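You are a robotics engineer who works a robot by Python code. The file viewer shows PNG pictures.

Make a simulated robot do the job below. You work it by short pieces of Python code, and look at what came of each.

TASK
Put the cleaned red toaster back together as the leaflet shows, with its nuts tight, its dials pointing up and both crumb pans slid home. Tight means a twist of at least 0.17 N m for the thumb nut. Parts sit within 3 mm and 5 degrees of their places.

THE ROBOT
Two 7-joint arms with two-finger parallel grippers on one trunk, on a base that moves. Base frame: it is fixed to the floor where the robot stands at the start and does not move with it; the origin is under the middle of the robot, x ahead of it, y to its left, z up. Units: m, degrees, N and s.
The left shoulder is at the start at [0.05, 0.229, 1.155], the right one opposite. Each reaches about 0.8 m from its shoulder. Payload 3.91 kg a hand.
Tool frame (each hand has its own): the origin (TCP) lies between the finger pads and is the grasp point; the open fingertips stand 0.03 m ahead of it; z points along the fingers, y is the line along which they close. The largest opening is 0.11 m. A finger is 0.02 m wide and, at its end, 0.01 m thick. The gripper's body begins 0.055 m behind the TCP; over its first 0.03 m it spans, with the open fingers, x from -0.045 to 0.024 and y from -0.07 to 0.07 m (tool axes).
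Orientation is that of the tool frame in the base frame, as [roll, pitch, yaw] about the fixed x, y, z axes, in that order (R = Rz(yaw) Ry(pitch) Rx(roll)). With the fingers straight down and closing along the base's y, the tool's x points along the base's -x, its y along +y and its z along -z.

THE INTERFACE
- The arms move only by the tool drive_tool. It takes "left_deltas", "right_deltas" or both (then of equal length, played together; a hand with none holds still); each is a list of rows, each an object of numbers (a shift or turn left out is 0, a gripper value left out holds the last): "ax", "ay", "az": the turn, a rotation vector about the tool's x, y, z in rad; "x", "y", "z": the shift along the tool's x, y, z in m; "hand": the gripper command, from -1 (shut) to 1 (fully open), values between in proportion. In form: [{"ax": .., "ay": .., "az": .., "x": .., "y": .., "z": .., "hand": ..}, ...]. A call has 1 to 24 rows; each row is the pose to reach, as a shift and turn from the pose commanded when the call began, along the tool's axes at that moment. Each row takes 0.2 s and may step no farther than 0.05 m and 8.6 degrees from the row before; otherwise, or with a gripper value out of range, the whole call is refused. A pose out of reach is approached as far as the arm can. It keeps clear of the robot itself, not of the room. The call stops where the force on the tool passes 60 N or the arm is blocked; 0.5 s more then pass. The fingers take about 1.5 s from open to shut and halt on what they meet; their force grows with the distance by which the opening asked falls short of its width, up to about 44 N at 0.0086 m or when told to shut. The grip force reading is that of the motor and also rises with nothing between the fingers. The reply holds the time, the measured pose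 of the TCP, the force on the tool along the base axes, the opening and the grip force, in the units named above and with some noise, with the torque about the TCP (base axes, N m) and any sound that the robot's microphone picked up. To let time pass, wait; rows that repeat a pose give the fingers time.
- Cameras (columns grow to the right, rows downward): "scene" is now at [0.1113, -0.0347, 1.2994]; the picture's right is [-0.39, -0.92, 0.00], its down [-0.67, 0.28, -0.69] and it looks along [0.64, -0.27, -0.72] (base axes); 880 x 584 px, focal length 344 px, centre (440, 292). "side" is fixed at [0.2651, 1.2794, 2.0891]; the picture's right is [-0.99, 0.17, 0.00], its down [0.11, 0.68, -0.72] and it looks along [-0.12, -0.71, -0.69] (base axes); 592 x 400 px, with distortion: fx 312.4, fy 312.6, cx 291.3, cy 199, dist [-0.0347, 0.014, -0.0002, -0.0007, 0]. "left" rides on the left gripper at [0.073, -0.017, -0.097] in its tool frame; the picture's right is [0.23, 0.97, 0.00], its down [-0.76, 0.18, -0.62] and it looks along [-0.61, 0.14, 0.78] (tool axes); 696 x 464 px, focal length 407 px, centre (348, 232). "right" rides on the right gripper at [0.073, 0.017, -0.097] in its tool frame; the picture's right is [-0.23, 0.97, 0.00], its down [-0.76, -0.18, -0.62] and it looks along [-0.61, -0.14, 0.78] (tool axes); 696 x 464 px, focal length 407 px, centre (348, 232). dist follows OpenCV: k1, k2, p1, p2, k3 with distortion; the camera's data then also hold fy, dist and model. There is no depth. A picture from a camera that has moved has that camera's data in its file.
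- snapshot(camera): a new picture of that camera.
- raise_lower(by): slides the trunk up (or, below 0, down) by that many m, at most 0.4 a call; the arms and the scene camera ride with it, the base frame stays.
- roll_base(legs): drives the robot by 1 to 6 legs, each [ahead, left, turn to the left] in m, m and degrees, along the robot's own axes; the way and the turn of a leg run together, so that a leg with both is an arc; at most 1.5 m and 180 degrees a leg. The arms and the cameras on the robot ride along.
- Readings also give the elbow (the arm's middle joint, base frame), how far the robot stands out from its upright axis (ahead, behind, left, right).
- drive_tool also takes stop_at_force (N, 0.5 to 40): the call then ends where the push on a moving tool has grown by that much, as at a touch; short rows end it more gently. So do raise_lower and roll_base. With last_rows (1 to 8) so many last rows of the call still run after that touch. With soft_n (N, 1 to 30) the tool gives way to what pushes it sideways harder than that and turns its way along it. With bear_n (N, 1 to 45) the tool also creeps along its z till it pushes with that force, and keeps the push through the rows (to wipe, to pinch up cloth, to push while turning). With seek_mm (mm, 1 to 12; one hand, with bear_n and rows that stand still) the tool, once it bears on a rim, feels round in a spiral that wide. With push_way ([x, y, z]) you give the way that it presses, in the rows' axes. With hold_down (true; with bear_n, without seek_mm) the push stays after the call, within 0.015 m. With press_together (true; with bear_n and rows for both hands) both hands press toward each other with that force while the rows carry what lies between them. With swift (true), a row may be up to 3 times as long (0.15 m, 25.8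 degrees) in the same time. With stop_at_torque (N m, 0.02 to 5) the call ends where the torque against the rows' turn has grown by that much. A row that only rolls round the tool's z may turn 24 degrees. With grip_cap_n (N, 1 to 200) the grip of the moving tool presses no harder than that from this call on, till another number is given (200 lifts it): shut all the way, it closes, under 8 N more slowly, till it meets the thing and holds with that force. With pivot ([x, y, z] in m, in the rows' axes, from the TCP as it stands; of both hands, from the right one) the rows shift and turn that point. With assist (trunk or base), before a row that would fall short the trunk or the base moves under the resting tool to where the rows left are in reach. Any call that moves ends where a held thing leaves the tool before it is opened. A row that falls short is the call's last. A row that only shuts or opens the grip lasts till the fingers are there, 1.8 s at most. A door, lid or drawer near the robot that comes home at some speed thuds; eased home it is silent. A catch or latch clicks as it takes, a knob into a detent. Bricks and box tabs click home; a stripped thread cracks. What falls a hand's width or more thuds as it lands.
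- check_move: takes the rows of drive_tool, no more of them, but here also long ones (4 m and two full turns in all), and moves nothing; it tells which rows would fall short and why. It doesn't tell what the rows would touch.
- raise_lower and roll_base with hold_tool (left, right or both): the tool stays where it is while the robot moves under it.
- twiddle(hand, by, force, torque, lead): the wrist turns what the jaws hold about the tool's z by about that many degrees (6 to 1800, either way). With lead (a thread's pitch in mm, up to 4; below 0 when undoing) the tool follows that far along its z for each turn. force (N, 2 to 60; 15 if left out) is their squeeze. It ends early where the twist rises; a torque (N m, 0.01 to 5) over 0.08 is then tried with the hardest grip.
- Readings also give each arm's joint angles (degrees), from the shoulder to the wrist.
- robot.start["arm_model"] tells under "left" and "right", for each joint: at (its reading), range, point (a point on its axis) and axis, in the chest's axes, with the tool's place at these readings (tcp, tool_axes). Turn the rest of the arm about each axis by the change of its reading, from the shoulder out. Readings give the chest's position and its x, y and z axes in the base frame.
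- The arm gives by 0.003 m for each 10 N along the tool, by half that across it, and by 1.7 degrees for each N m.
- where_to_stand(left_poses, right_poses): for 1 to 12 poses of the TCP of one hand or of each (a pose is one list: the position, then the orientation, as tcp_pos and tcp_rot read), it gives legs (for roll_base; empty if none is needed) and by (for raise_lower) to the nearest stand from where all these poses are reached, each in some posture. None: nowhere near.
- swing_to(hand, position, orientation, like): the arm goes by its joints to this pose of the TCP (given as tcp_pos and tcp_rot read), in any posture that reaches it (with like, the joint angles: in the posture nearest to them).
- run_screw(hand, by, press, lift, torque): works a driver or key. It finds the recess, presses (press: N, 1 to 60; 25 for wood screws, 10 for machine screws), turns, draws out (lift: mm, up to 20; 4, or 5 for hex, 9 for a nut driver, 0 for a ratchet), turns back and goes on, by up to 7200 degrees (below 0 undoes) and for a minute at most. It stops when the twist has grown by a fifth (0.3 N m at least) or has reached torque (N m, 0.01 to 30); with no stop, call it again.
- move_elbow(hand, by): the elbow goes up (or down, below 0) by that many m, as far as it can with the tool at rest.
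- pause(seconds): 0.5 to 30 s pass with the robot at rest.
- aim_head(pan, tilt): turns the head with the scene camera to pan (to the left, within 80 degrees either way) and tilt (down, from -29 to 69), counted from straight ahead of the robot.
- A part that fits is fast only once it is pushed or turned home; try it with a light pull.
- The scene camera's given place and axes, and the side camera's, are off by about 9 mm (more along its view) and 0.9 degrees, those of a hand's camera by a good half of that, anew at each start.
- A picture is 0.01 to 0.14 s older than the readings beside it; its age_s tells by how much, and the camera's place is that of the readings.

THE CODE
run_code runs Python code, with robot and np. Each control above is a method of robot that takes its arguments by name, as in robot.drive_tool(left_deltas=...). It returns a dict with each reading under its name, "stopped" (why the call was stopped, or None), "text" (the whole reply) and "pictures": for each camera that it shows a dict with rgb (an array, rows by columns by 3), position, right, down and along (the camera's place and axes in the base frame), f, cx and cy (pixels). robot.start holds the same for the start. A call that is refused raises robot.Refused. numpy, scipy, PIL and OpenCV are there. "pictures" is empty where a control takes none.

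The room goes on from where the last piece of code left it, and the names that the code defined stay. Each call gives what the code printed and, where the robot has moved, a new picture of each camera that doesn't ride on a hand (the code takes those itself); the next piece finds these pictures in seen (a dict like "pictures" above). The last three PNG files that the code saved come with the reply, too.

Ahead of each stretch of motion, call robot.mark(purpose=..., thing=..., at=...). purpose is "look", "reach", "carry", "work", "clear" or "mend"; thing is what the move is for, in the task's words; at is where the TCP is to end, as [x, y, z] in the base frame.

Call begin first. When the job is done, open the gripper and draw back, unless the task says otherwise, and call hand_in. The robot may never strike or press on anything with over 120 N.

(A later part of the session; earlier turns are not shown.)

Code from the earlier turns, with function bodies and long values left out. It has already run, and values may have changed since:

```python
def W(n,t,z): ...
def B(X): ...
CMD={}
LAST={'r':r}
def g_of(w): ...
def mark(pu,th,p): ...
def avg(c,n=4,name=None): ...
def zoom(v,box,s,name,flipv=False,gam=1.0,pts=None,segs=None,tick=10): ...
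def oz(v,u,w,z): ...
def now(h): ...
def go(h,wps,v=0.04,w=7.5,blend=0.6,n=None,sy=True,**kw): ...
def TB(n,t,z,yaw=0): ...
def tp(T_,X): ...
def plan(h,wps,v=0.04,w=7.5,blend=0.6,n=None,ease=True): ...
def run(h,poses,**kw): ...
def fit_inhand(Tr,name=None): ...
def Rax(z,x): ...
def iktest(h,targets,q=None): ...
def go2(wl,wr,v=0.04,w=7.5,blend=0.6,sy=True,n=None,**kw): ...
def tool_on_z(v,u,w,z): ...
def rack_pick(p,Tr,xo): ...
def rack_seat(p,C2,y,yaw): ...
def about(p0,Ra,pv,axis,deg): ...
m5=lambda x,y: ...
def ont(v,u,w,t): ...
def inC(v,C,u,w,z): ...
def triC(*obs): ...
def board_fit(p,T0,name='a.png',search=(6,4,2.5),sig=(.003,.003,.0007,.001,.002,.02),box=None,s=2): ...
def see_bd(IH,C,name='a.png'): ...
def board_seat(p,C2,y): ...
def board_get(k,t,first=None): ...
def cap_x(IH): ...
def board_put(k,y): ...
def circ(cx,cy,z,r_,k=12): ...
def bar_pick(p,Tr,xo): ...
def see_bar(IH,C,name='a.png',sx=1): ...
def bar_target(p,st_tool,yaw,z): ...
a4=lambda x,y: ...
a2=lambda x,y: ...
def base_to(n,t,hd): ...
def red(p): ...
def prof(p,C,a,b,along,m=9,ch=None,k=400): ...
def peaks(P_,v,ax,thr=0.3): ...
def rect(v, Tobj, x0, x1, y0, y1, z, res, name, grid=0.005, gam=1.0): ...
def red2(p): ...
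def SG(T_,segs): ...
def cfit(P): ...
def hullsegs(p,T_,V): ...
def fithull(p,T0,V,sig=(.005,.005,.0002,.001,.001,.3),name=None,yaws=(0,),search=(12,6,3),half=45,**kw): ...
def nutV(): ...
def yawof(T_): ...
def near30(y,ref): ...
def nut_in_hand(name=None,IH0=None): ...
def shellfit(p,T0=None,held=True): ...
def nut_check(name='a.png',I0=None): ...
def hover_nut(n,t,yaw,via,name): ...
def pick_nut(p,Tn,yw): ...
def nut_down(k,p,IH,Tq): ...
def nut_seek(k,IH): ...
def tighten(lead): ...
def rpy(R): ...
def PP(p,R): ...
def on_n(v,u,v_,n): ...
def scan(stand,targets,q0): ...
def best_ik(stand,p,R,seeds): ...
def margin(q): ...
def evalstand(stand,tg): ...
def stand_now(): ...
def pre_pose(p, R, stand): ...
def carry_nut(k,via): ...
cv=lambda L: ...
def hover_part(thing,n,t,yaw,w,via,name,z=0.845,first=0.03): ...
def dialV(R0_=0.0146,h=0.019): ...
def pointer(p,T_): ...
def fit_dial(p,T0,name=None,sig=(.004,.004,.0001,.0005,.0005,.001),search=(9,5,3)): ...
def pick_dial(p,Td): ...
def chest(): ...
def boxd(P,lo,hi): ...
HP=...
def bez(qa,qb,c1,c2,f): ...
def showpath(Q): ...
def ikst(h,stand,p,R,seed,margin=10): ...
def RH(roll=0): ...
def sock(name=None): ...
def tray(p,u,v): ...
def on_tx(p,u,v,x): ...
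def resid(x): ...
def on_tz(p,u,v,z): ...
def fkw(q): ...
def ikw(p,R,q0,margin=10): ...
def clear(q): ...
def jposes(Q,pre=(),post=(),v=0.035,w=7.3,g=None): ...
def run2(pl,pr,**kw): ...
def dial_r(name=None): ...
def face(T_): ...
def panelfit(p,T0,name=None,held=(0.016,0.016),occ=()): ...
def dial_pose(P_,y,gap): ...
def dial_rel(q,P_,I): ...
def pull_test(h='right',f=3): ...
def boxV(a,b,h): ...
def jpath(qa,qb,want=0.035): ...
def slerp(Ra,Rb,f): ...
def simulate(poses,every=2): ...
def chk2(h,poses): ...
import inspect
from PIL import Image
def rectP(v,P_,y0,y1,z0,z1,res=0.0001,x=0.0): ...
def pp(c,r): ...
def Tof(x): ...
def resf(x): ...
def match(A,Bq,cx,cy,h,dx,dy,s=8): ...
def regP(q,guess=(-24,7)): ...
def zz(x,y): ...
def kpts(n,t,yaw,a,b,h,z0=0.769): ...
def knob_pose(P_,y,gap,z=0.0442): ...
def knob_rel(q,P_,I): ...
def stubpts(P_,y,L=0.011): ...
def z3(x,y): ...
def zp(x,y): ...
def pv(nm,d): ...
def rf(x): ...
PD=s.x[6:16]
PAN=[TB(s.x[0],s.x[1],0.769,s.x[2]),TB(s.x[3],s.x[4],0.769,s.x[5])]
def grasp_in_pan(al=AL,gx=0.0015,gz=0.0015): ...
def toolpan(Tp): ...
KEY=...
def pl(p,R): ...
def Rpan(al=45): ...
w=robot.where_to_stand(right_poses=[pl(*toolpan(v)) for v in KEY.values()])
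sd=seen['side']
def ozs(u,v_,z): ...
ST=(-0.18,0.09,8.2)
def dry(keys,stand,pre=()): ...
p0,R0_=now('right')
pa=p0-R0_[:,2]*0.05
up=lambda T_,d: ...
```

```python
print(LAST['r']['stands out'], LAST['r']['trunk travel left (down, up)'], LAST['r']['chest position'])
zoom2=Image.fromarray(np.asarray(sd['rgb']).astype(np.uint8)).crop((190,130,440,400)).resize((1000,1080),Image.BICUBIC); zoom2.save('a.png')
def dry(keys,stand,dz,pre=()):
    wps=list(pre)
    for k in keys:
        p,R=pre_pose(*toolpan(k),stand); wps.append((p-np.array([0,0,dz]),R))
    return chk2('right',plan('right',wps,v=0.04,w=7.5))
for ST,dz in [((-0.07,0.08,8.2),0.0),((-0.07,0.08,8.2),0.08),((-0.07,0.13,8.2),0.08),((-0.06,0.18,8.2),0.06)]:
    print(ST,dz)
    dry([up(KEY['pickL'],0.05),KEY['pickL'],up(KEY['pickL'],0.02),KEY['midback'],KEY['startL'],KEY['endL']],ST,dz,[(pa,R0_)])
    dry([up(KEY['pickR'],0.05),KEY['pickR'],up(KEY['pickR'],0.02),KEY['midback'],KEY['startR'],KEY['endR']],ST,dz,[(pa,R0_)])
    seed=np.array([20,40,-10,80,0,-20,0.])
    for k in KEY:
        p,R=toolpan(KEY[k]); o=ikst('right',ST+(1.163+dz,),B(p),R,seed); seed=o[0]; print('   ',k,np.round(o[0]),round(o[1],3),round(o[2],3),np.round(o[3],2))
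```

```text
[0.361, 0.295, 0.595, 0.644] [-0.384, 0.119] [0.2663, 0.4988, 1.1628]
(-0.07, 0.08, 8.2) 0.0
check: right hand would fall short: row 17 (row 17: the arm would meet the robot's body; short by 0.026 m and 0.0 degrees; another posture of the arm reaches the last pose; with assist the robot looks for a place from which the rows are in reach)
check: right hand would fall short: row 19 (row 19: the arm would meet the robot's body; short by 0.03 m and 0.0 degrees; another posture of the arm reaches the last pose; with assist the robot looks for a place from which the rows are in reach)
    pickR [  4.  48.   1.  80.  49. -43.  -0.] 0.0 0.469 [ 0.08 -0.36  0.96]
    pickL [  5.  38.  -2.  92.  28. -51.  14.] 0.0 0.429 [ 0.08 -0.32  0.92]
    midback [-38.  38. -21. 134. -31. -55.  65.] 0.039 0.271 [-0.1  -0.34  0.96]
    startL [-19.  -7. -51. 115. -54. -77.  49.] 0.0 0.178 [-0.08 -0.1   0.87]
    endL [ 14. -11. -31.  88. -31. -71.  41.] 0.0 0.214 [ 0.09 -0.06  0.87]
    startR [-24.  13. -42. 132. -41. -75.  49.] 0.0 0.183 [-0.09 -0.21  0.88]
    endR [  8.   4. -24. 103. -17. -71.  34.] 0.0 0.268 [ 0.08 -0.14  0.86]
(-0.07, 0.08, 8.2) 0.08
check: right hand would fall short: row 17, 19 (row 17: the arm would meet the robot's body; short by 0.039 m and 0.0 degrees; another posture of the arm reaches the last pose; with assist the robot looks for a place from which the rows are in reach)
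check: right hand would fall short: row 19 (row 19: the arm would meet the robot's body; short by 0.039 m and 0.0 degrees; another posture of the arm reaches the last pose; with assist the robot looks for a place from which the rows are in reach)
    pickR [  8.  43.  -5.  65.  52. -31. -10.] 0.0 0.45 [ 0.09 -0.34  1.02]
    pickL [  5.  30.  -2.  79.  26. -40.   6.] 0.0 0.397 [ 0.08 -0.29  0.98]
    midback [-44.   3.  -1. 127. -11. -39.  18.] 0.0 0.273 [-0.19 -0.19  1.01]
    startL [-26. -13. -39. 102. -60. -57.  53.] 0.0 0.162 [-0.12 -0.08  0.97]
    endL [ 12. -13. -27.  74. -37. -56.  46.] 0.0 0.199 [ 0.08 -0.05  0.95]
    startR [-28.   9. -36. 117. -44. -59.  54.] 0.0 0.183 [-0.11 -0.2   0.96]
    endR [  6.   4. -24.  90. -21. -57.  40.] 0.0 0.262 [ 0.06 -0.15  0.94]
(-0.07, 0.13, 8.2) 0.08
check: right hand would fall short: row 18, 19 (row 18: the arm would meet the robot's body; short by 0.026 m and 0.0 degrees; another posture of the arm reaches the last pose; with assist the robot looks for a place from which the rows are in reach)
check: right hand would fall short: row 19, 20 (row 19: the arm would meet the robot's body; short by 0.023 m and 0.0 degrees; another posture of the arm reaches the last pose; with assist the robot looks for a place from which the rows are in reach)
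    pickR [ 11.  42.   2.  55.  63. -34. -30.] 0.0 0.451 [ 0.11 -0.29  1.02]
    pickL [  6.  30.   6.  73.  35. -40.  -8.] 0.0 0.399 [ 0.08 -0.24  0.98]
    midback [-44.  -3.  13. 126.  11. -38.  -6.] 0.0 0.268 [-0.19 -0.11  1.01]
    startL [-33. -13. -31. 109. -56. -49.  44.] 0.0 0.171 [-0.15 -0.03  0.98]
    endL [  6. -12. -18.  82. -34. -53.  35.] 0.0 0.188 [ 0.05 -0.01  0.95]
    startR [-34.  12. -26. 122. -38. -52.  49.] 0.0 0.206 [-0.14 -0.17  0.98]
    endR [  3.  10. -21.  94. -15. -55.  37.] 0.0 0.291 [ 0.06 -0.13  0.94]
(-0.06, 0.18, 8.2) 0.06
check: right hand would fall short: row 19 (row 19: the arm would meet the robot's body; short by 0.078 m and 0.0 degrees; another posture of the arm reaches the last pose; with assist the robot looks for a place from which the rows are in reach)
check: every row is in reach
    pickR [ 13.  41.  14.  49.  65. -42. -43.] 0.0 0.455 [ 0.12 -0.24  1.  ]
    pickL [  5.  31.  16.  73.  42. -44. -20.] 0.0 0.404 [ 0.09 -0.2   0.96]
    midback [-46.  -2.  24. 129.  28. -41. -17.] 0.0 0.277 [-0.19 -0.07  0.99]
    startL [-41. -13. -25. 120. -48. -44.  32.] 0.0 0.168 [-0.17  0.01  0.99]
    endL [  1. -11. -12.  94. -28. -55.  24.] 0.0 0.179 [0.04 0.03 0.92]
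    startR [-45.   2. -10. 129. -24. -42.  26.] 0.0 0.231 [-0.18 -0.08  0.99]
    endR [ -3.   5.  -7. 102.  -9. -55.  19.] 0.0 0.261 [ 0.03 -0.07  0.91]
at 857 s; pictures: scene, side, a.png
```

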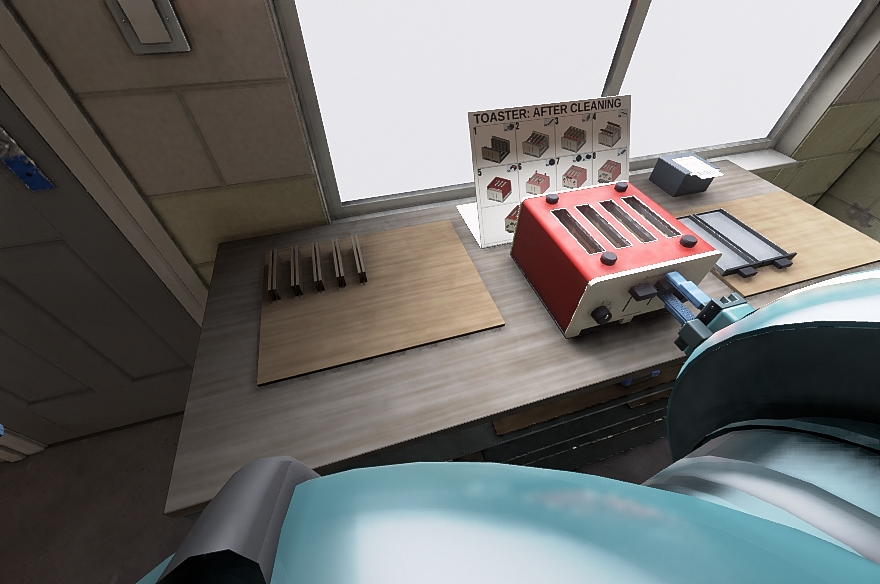

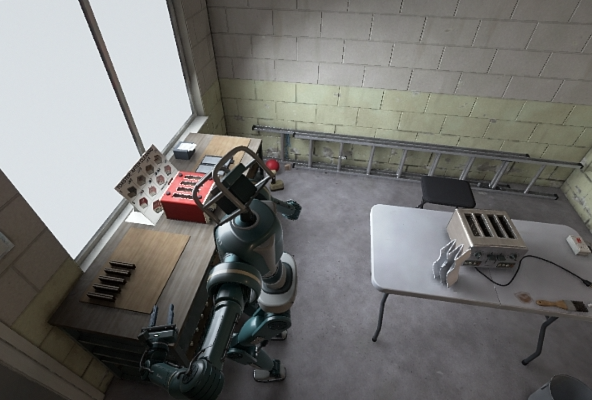

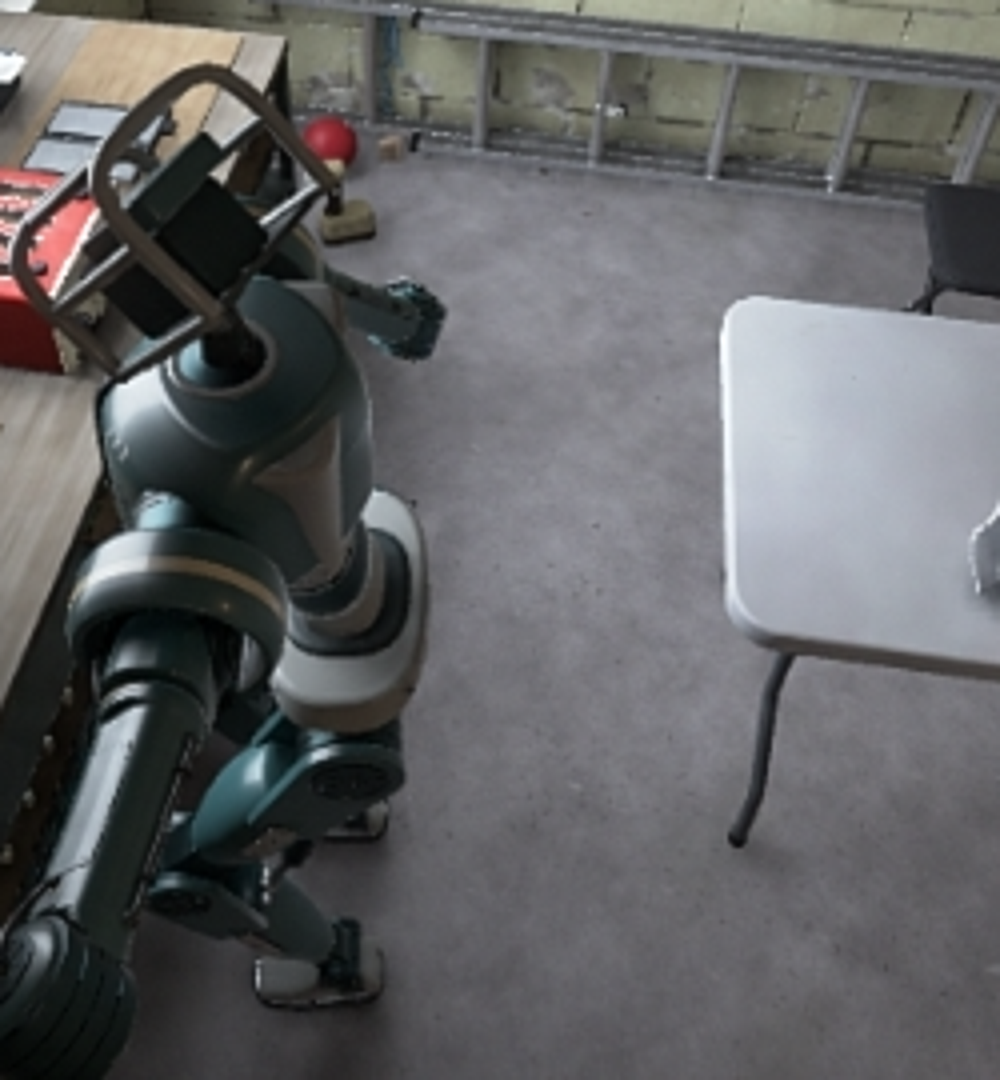

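```python
import io,contextlib
def dryq(keys,stand,dz):
    f=io.StringIO()
    with contextlib.redirect_stdout(f): o=dry(keys,stand,dz,[(pa,R0_)])
    return 'ok' if 'every row' in o['text'] else o['text'][27:100]
def keysL(back=0.262): return [up(KEY['pickL'],0.05),KEY['pickL'],up(KEY['pickL'],0.02),TB(back,-0.13,0.785,0),TB(back,0.131,0.776,0),KEY['endL']]
def keysR(back=0.262): return [up(KEY['pickR'],0.05),KEY['pickR'],up(KEY['pickR'],0.02),TB(back,-0.13,0.785,0),TB(back,0.0145,0.776,0),KEY['endR']]
for dz in (0.0,0.06):
  for n in (-0.05,-0.08):
    for hd in (0,8.2,16):
        print(dz,n,hd,[dryq(keysL(),(n,t,hd),dz)[:34] for t in (0.24,0.28,0.32)])
```

```text
0.0 -0.05 0 ['ok', 'ok', 'ok']
0.0 -0.05 8.2 [': row 19, 20 (row 19: the arm woul', ': row 22, 23, 24 (row 22: the arm ', ': row 19 (row 19: the arm would me']
0.0 -0.05 16 [': row 18, 19, 20, 21 (row 18: join', ': row 19, 20 (row 19: the arm woul', ': row 19 (row 19: the arm would me']
0.0 -0.08 0 ['ok', 'ok', 'ok']
0.0 -0.08 8.2 ['ok', 'ok', 'ok']
0.0 -0.08 16 [': row 19 (row 19: the arm would me', ': row 19 (row 19: the arm would me', ': row 19 (row 19: the arm would me']
0.06 -0.05 0 [': row 19 (row 19: the arm would me', 'ok', 'ok']
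0.06 -0.05 8.2 [': row 19, 20 (row 19: the arm woul', ': row 22, 23, 24 (row 22: joint 5 ', 'ok']
0.06 -0.05 16 [': row 19, 20, 21 (row 19: the arm ', ': row 20, 23, 24 (row 20: the arm ', ': row 22, 23, 24 (row 22: joint 5 ']
0.06 -0.08 0 ['ok', 'ok', 'ok']
0.06 -0.08 8.2 ['ok', 'ok', 'ok']
0.06 -0.08 16 ['ok', ': row 22, 23, 24 (row 22: joint 5 ', ': row 22, 23, 24 (row 22: joint 5 ']
at 857 s; pictures: scene, side
```

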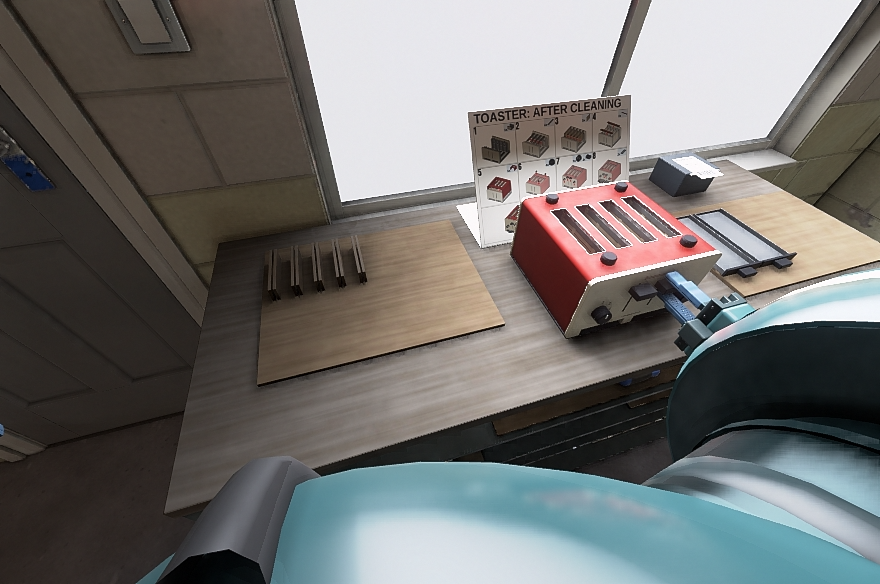

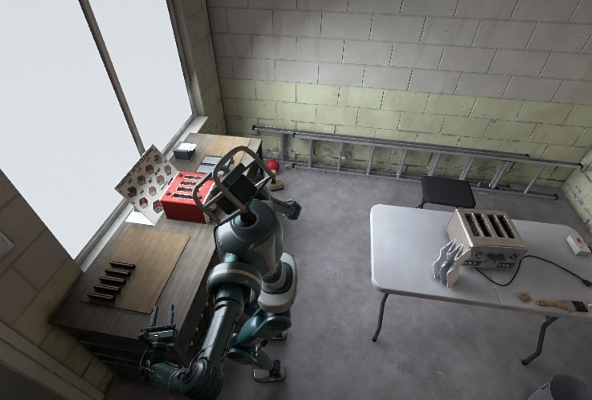

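```python
for n in (-0.05,-0.075):
    for hd in (0,-8,-16):
        print(n,hd,[(dryq(keysL(),(n,t,hd),0)[:26],dryq(keysR(),(n,t,hd),0)[:26]) for t in (0.14,0.18,0.22)])
for st in [(-0.065,0.19,0,1.163),(-0.065,0.19,-8,1.163)]:
    seed=np.array([20,40,-10,80,0,-20,0.]); print(st)
    for k in KEY:
        p,R=toolpan(KEY[k]); o=ikst('right',st,B(p),R,seed,margin=3); seed=o[0]; print('   ',k,np.round(o[0]),round(o[1],3),round(o[2],3),np.round(o[3],2))
```

```text
-0.05 0 [(': row 18 (row 18: the arm ', 'ok'), (': row 18 (row 18: the arm ', 'ok'), (': row 19 (row 19: the arm ', 'ok')]
-0.05 -8 [(': row 18 (row 18: the arm ', 'ok'), (': row 19 (row 19: the arm ', 'ok'), (': row 19 (row 19: the arm ', 'ok')]
-0.05 -16 [(': row 18 (row 18: the arm ', 'ok'), (': row 19 (row 19: the arm ', 'ok'), (': row 19 (row 19: the arm ', 'ok')]
-0.075 0 [(': row 19 (row 19: the arm ', 'ok'), (': row 19 (row 19: the arm ', 'ok'), ('ok', 'ok')]
-0.075 -8 [(': row 19 (row 19: the arm ', 'ok'), (': row 19 (row 19: the arm ', 'ok'), ('ok', 'ok')]
-0.075 -16 [(': row 18 (row 18: the arm ', 'ok'), (': row 19 (row 19: the arm ', 'ok'), ('ok', ': row 10 (row 10: the arm ')]
(-0.065, 0.19, 0, 1.163)
    pickR [ 28.  39.   6.  51.  55. -49. -37.] 0.0 0.461 [ 0.12 -0.23  0.96]
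    pickL [ 18.  31.   6.  74.  39. -53. -17.] 0.0 0.418 [ 0.09 -0.2   0.92]
    midback [-38.   7.  19. 137.  24. -57. -10.] 0.0 0.298 [-0.19 -0.08  0.91]
    startL [-42. -20. -29. 128. -41. -50.  12.] 0.0 0.174 [-0.19  0.07  0.94]
    endL [  5. -19. -14.  96. -27. -61.  12.] 0.0 0.154 [0.03 0.07 0.88]
    startR [-39.  -1. -13. 138. -16. -55.  10.] 0.0 0.241 [-0.19 -0.03  0.91]
    endR [  5.  -3.  -7. 104.  -8. -65.   7.] 0.0 0.232 [ 0.03 -0.02  0.86]
(-0.065, 0.19, -8, 1.163)
    pickR [ 42.  30.  -0.  39.  51. -48. -43.] 0.0 0.454 [ 0.12 -0.22  0.98]
    pickL [ 29.  23.  -1.  65.  35. -53. -21.] 0.0 0.405 [ 0.09 -0.18  0.92]
    midback [-29.   8.  11. 134.  21. -62. -11.] 0.0 0.29 [-0.18 -0.07  0.89]
    startL [-38. -19. -33. 124. -39. -51.   7.] 0.0 0.165 [-0.2   0.09  0.93]
    endL [  9. -20. -21.  89. -26. -61.  15.] 0.0 0.163 [0.03 0.06 0.88]
    startR [-31.   3. -20. 134. -15. -59.  10.] 0.0 0.241 [-0.19 -0.04  0.89]
    endR [ 10.  -5. -16.  97.  -8. -64.   8.] 0.0 0.234 [ 0.03 -0.02  0.86]
at 857 s; pictures: scene, side
```

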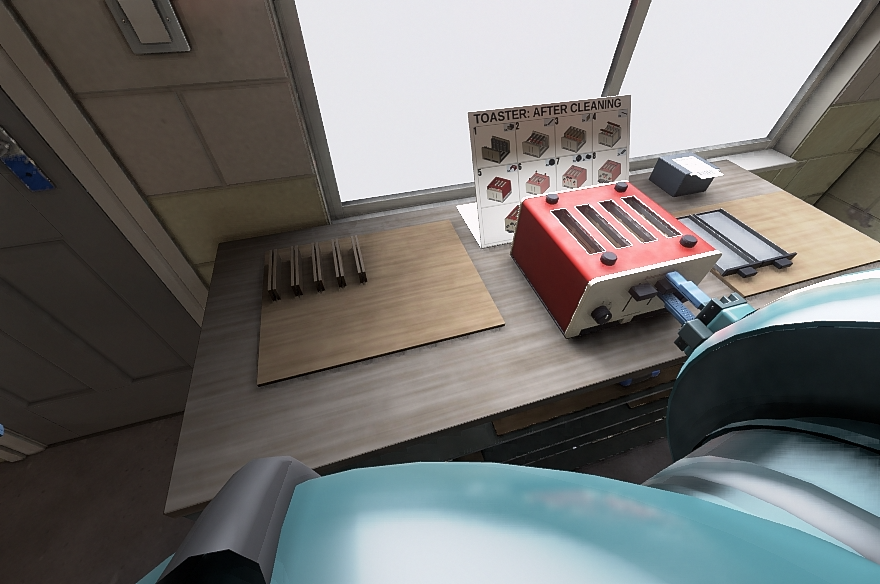

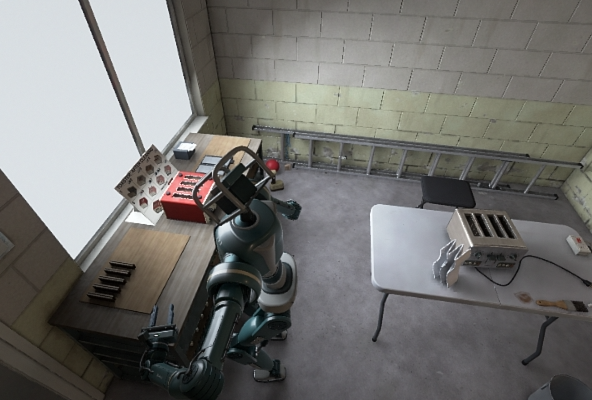

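```python
p0,R0_=now('right'); CMD['right']=(p0,R0_); pa=p0-R0_[:,2]*0.05
r=go('right',[(pa,R0_)],v=0.025,sy=False)
ST=(-0.07,0.29,0)
mark('reach','crumb pan',toolpan(KEY['pickL'])[0])
base_to(*ST)
print(stand_now())
sc=avg('scene',5,'scq')
```

```text
right at [0.4063 0.0444 0.8823] yaw,tilt,roll [ 89.74  -0.24 -89.98] F [ 0.   0.8 -0.2] M [-0.03  0.01  0.  ] w 0.0274 gf 0.1 q [-48  16  48 103 -28  33 -22] t 857.7 err [ 1.1 -0.7 -0.1]
leg [-0.173 -0.255 -8.2  ]
base [-0.0673  0.2971  0.    ] 0.6
left at [0.2471 0.5561 1.0407] yaw,tilt,roll [163.19 -89.81  63.47] F [-0.2 -0.3 -0.1] M [-0.01  0.02 -0.01] w 0.0444 gf 0.0 q [  -5  106  -33  120   22   64 -136] t 860.6 
right at [ 0.1779 -0.2592  0.8821] yaw,tilt,roll [ 81.81  -0.25 -90.01] F [-0.1  0.3  1. ] M [-0.01  0.05  0.06] w 0.0274 gf 0.0 q [-48  16  48 103 -28  33 -22] t 860.6 
(np.float64(-0.06732427368622493), np.float64(0.2970659559300296), np.float64(0.6000000000000014))
at 861 s; pictures: scene, side
```

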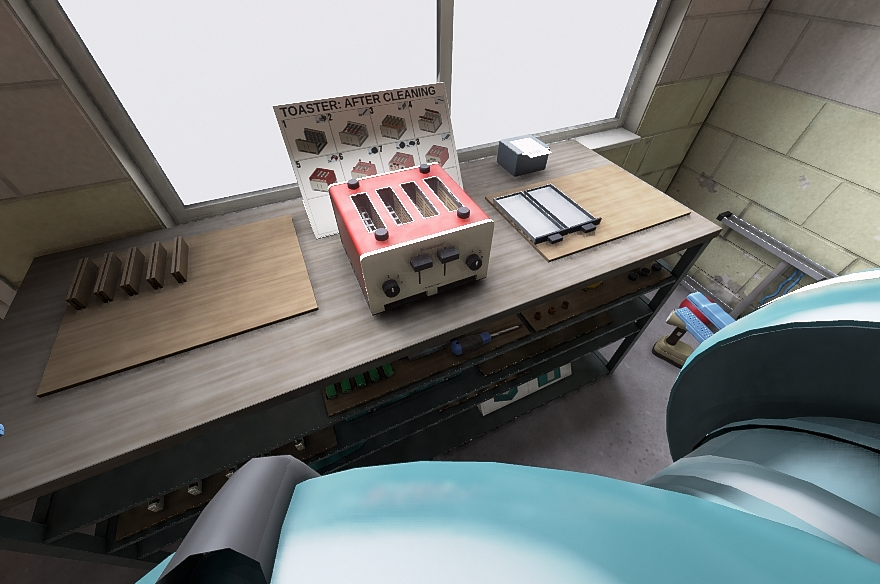

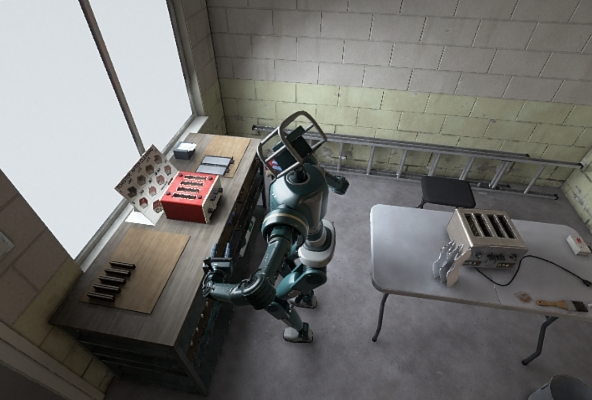

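```python
def pansegs(T_,d=None):
    d=PD if d is None else d
    L,Wb,hb,Wf,hf,tf,Wt,Lt,z0,z1=d
    S=[((0,Wf,hf),(0,-Wf,hf)),((0,Wf,0),(0,-Wf,0)),((0,Wf,0),(0,Wf,hf)),((0,-Wf,0),(0,-Wf,hf)),((tf,Wf,hf),(tf,-Wf,hf)),
       ((0,Wt,z1),(-Lt,Wt,z1)),((0,-Wt,z1),(-Lt,-Wt,z1)),((-Lt,Wt,z1),(-Lt,-Wt,z1)),((-Lt,Wt,z0),(-Lt,-Wt,z0)),((0,Wt,z1),(0,-Wt,z1)),
       ((tf,Wb,hb),(L,Wb,hb)),((tf,-Wb,hb),(L,-Wb,hb)),((L,Wb,hb),(L,-Wb,hb))]
    return [(tp(T_,np.array(a,float)),tp(T_,np.array(b,float))) for a,b in S]
zoom(sc,(485,175,615,255),9,'a.png',segs=pansegs(PAN[0])+pansegs(PAN[1]))
zoom(sc,(350,210,510,325),8,'b.png',gam=0.7)
hovT=(PAN[1][0],tp(PAN[1],np.array([-0.025,0,0.035])))
ph,Rh=toolpan(hovT); print(B(ph))
p0,R0_=now('right'); CMD['right']=(p0,R0_)
mid=(W(0.36,-0.272,0.885),slerp(R0_,Rh,0.75)) if len(inspect.signature(slerp).parameters)==3 else None
poses=plan('right',[(mid[0],mid[1],g_of(0.04)),(ph,Rh,g_of(0.046))],v=0.035,w=7.3); print(len(poses)); chk2('right',poses)
for p,R,g in poses[::2]:
    c=B(p+R@np.array([0.075,0.017,-0.105])); print(np.round(B(p),3),'cam',np.round(c,3),'tip',np.round(B(p+R[:,2]*0.03),3))
```

```text
[ 0.4854 -0.2774  0.8338]
16
check: right hand would fall short: row 14, 15, 16 (row 14: joint 1 at its end (1 is at the shoulder); short by 0.034 m and 6.0 degrees; another posture of the arm reaches the last pose; with assist the robot looks for a place from which the rows are in reach)
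[ 0.188 -0.26   0.882] cam [ 0.072 -0.316  0.864] tip [ 0.217 -0.265  0.881]
[ 0.224 -0.262  0.883] cam [ 0.103 -0.305  0.863] tip [ 0.253 -0.269  0.878]
[ 0.26  -0.265  0.883] cam [ 0.135 -0.294  0.865] tip [ 0.288 -0.272  0.875]
[ 0.296 -0.268  0.884] cam [ 0.168 -0.283  0.87 ] tip [ 0.323 -0.274  0.872]
[ 0.332 -0.27   0.885] cam [ 0.202 -0.274  0.878] tip [ 0.358 -0.276  0.869]
[ 0.375 -0.273  0.879] cam [ 0.245 -0.267  0.882] tip [ 0.399 -0.277  0.861]
[ 0.438 -0.275  0.853] cam [ 0.309 -0.263  0.866] tip [ 0.46  -0.277  0.833]
[ 0.484 -0.277  0.834] cam [ 0.356 -0.261  0.855] tip [ 0.505 -0.277  0.813]
at 861 s; pictures: scene, side, a.png, b.png
```

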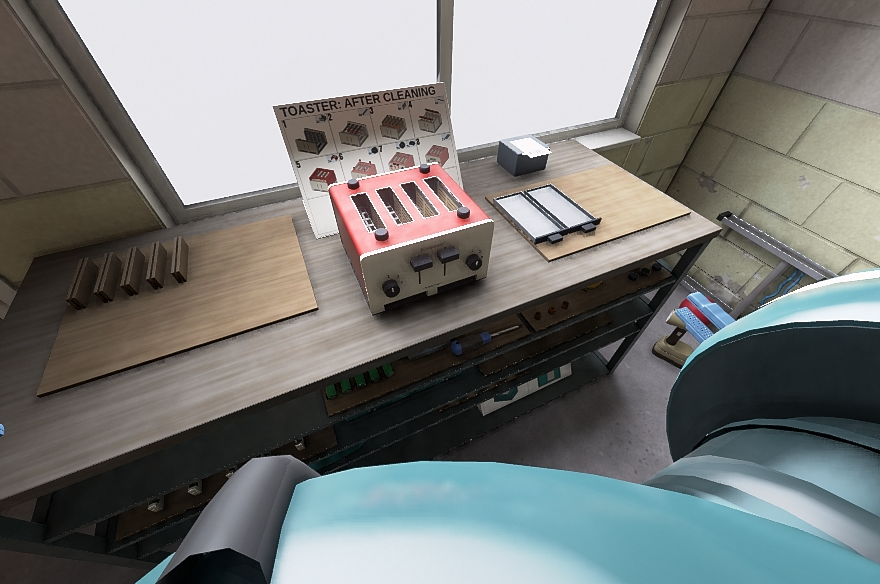

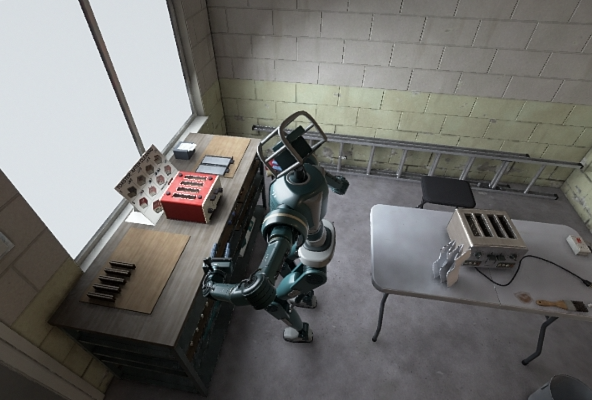

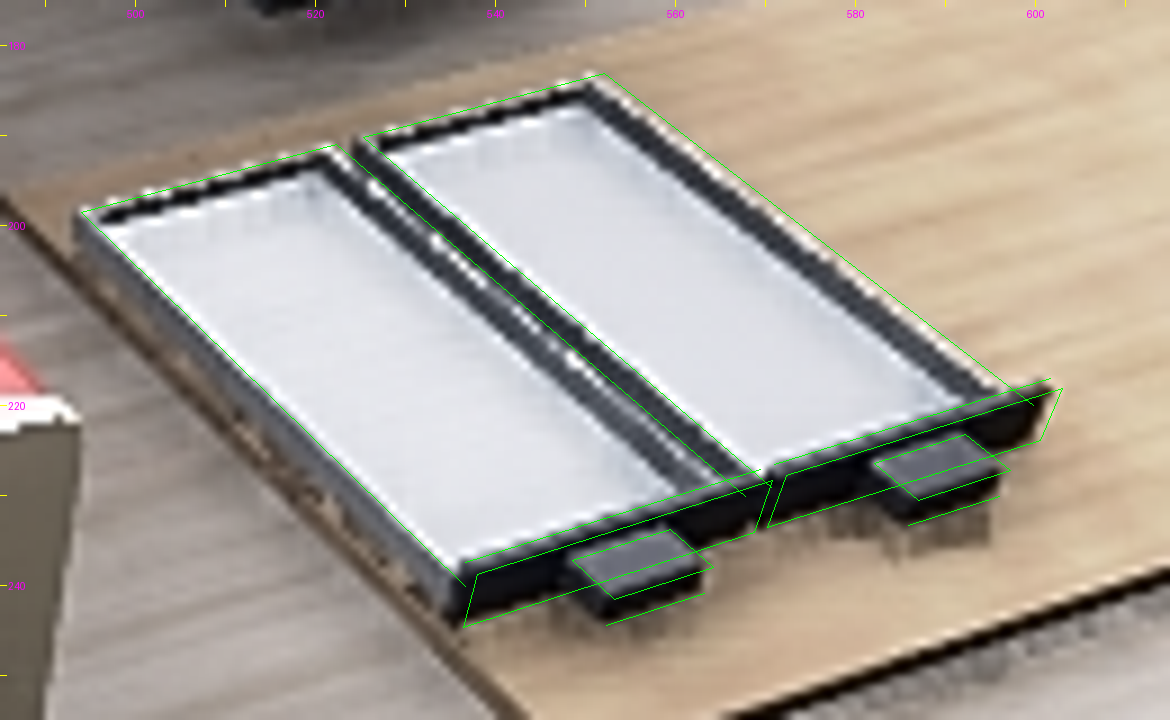

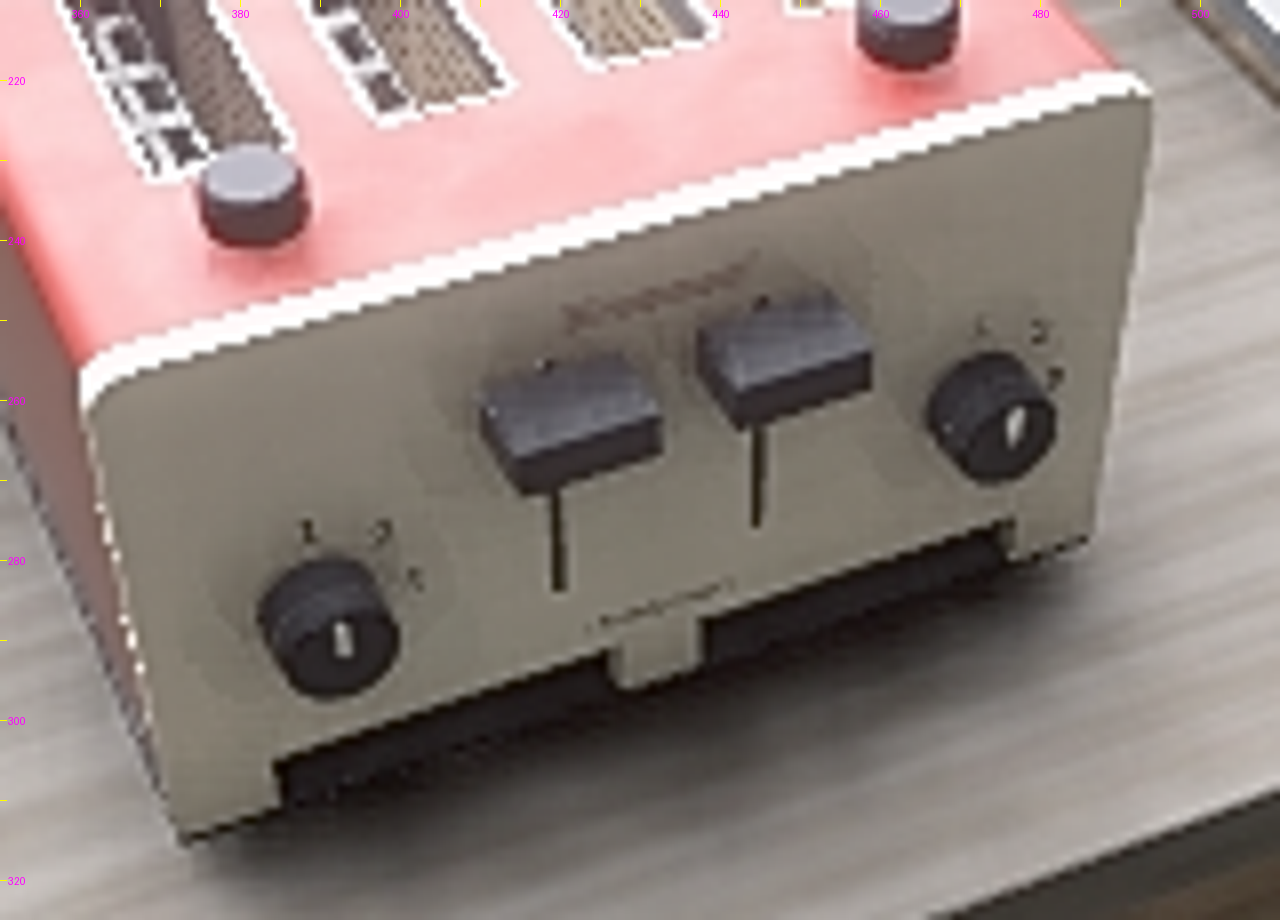

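```python
qn=np.array(LAST['r']['right_joint angles'])
qa=ikw(p0,R0_,qn)[0]
qb=ikw(ph,Rh,np.array([22,38,10,58,55,-52,-35.]))[0]; print(qa,qb)
def tail(keys): return [toolpan(k) for k in keys]
Qs=lambda s: qa+(qb-qa)*s
wps=[]
for s_ in np.linspace(0,1,9)[1:]:
    o=fkw(Qs(s_)); wps.append((o[0],o[1])); print(round(s_,2),np.round(B(o[0]),3),np.round(Qs(s_)),'cam',np.round(B(o[0]+o[1]@np.array([0.075,0.017,-0.105])),3))
chk2('right',plan('right',wps,v=0.035,w=7.3))
chk2('right',plan('right',[(ph,Rh)],v=0.035,w=7.3))
chk2('right',plan('right',wps+tail(keysL()[1:]),v=0.035,w=7.3))
chk2('right',plan('right',[(ph,Rh)]+tail(keysL()[1:]),v=0.035,w=7.3))
```

```text
[-48.3469  16.2459  48.0454 103.1378 -27.3843  33.566  -22.2061] [ 20.2033  41.4365  11.7578  63.4874  54.5372 -55.8375 -31.5123]
0.12 [ 0.219 -0.295  0.87 ] [-40.  19.  44.  98. -17.  22. -23.] cam [ 0.099 -0.329  0.835]
0.25 [ 0.261 -0.323  0.851] [-31.  23.  39.  93.  -7.  11. -25.] cam [ 0.139 -0.332  0.807]
0.38 [ 0.304 -0.339  0.83 ] [-23.  26.  34.  88.   3.   0. -26.] cam [ 0.182 -0.327  0.786]
0.5 [ 0.348 -0.344  0.811] [-14.  29.  30.  83.  14. -11. -27.] cam [ 0.226 -0.316  0.776]
0.62 [ 0.391 -0.338  0.799] [ -6.  32.  25.  78.  24. -22. -28.] cam [ 0.268 -0.301  0.778]
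0.75 [ 0.43  -0.322  0.798] [  3.  35.  21.  73.  34. -33. -29.] cam [ 0.305 -0.286  0.792]
0.88 [ 0.462 -0.301  0.809] [ 12.  38.  16.  68.  44. -45. -30.] cam [ 0.336 -0.272  0.818]
1.0 [ 0.485 -0.277  0.834] [ 20.  41.  12.  63.  55. -56. -32.] cam [ 0.358 -0.261  0.855]
check: every row is in reach
check: every row is in reach
check: every row is in reach
check: every row is in reach
at 861 s; pictures: scene, side
```

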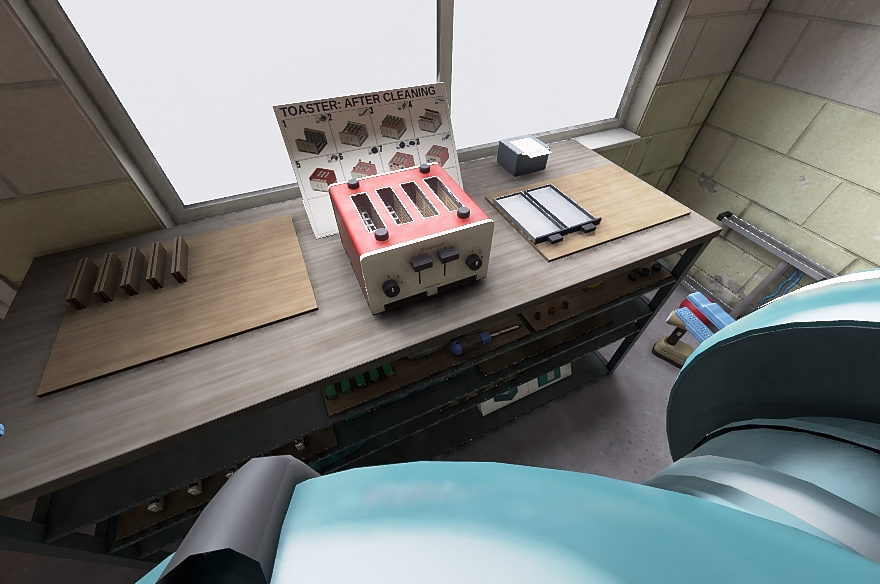

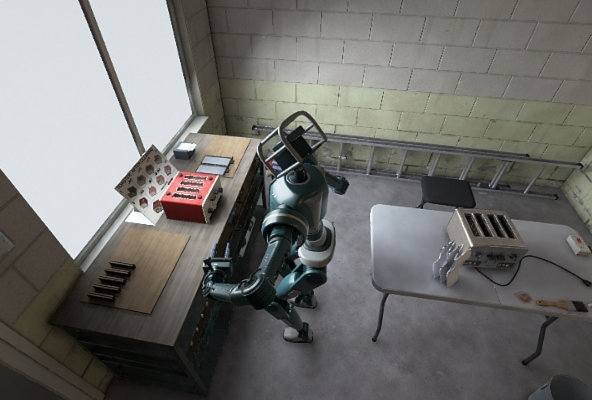

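```python
wps=[]
for s_ in np.linspace(0,1,9)[1:]:
    o=fkw(Qs(s_)); p=o[0].copy(); p[2]=p0[2]+(ph[2]-p0[2])*s_**1.3
    b=B(p); b[1]=0.5*b[1]+0.5*(B(p0)[1]+(B(ph)[1]-B(p0)[1])*s_); p=W(*b)
    wps.append((p,o[1],g_of(0.0274+(0.046-0.0274)*s_)))
wps[-1]=(ph,Rh,g_of(0.046))
poses=plan('right',wps,v=0.035,w=7.3); print(len(poses))
o1=chk2('right',poses); o2=chk2('right',plan('right',wps+tail(keysL()[1:]),v=0.035,w=7.3))
if 'every row' in o1['text'] and 'every row' in o2['text']:
    r=run('right',poses)
    q=avg('right',3,'pL1'); sc=avg('scene',4,'scr')
    zoom(q,(0,0,696,464),2,'a.png',segs=pansegs(PAN[0])+pansegs(PAN[1]))
    zoom(sc,(500,170,700,330),6,'b.png',gam=0.8)
```

```text
17
check: every row is in reach
check: every row is in reach
right at [ 0.4876 -0.2789  0.8337] yaw,tilt,roll [ 0.35 45.01 -0.18] F [ 0.1 -0.2 -0.7] M [ 0.02 -0.03  0.01] w 0.0464 gf 0.1 q [ 20  52  -6  63  68 -46 -25] t 864.6 err [ 2.2 -1.5 -0.1]
at 865 s; pictures: scene, side, a.png, b.png
```

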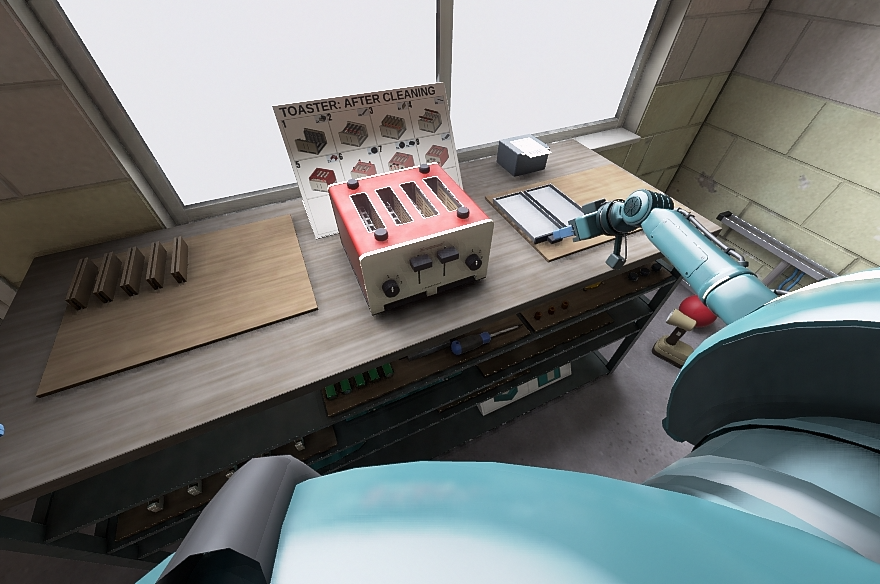

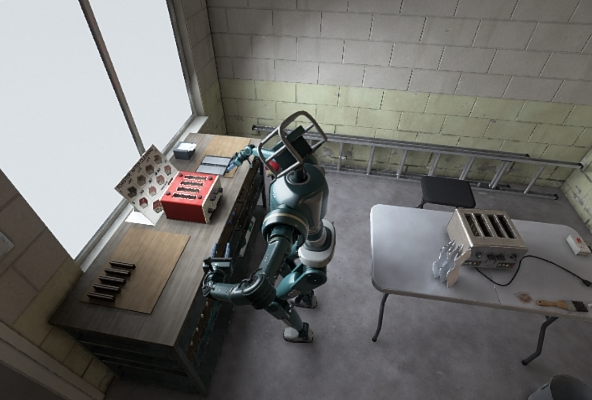

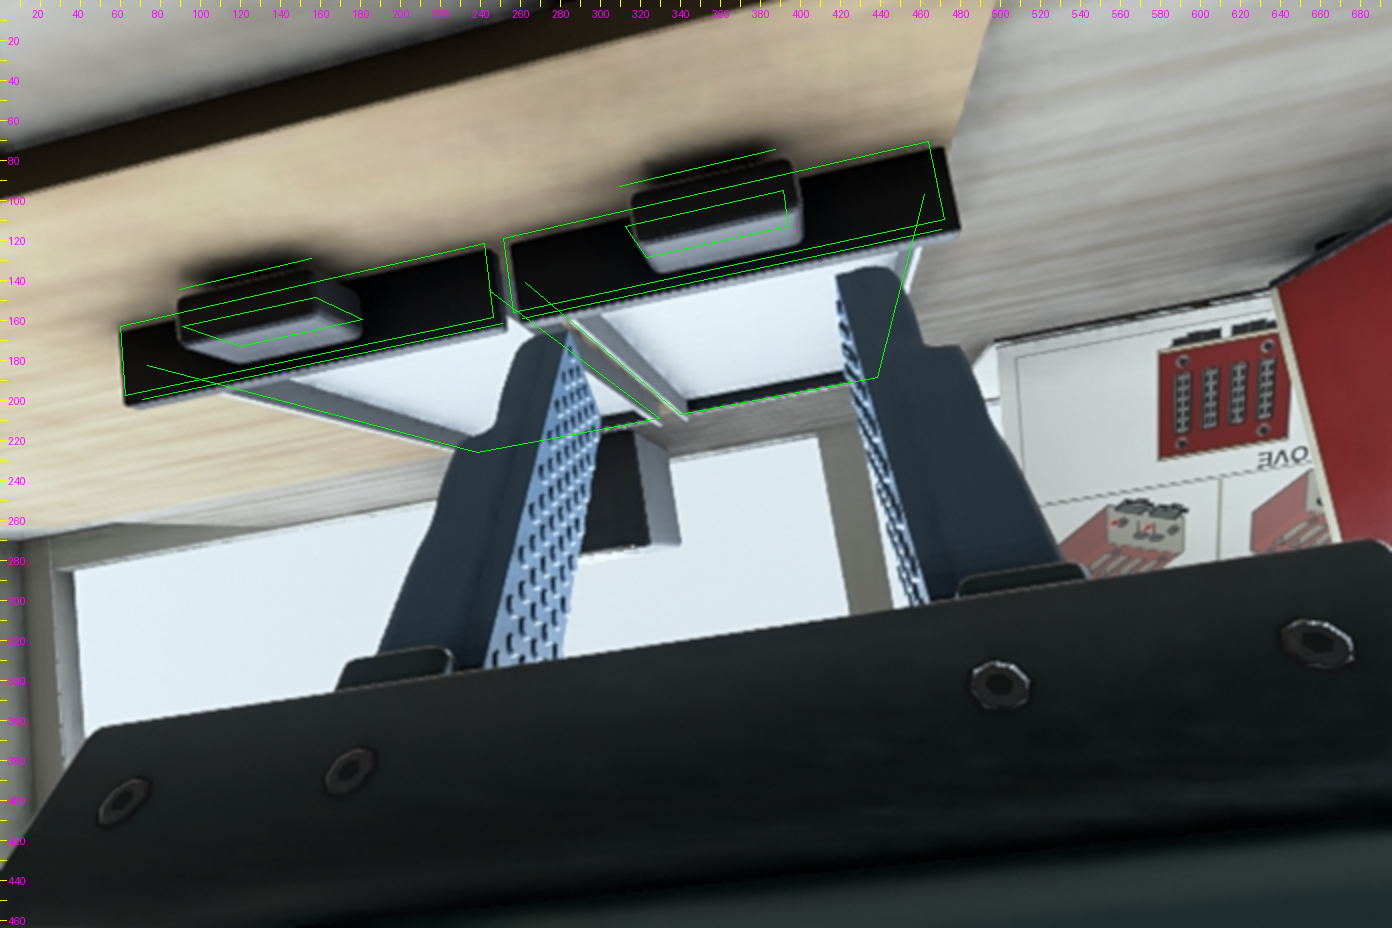

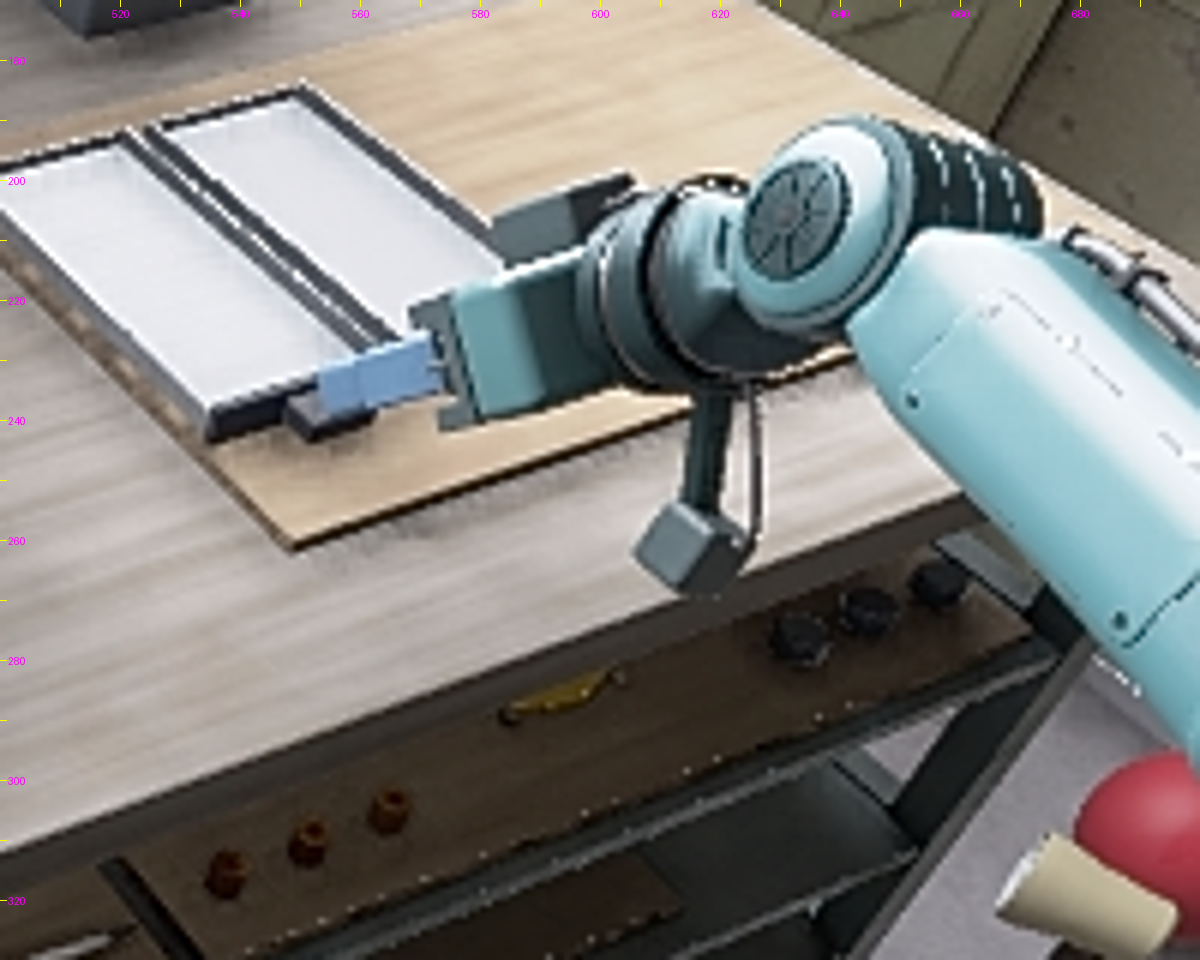

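```python
zoom(q,(240,60,490,225),5.5,'a.png',gam=0.5)
zoom(q,(50,110,270,235),6,'b.png',gam=0.5)
Th=(q['R'],q['tcp'])
def hs(a,b): return (tp(Th,np.array(a,float)),tp(Th,np.array(b,float)))
sg=[hs((-0.045,0.025,-0.055),(-0.045,0.025,-0.115)),hs((-0.045,-0.025,-0.055),(-0.045,-0.025,-0.115)),hs((-0.045,-0.025,-0.055),(-0.045,0.025,-0.055)),hs((0,0,0.03),(0,0,-0.19)),hs((0.073,0.017,-0.097),(0.103,0.017,-0.097)),hs((0.01,0.033,0.03),(-0.01,0.033,0.03))]
zoom(sc,(545,185,650,280),11,'c.png',gam=0.8,segs=sg)
```

```text
at 865 s; pictures: a.png, b.png, c.png
```

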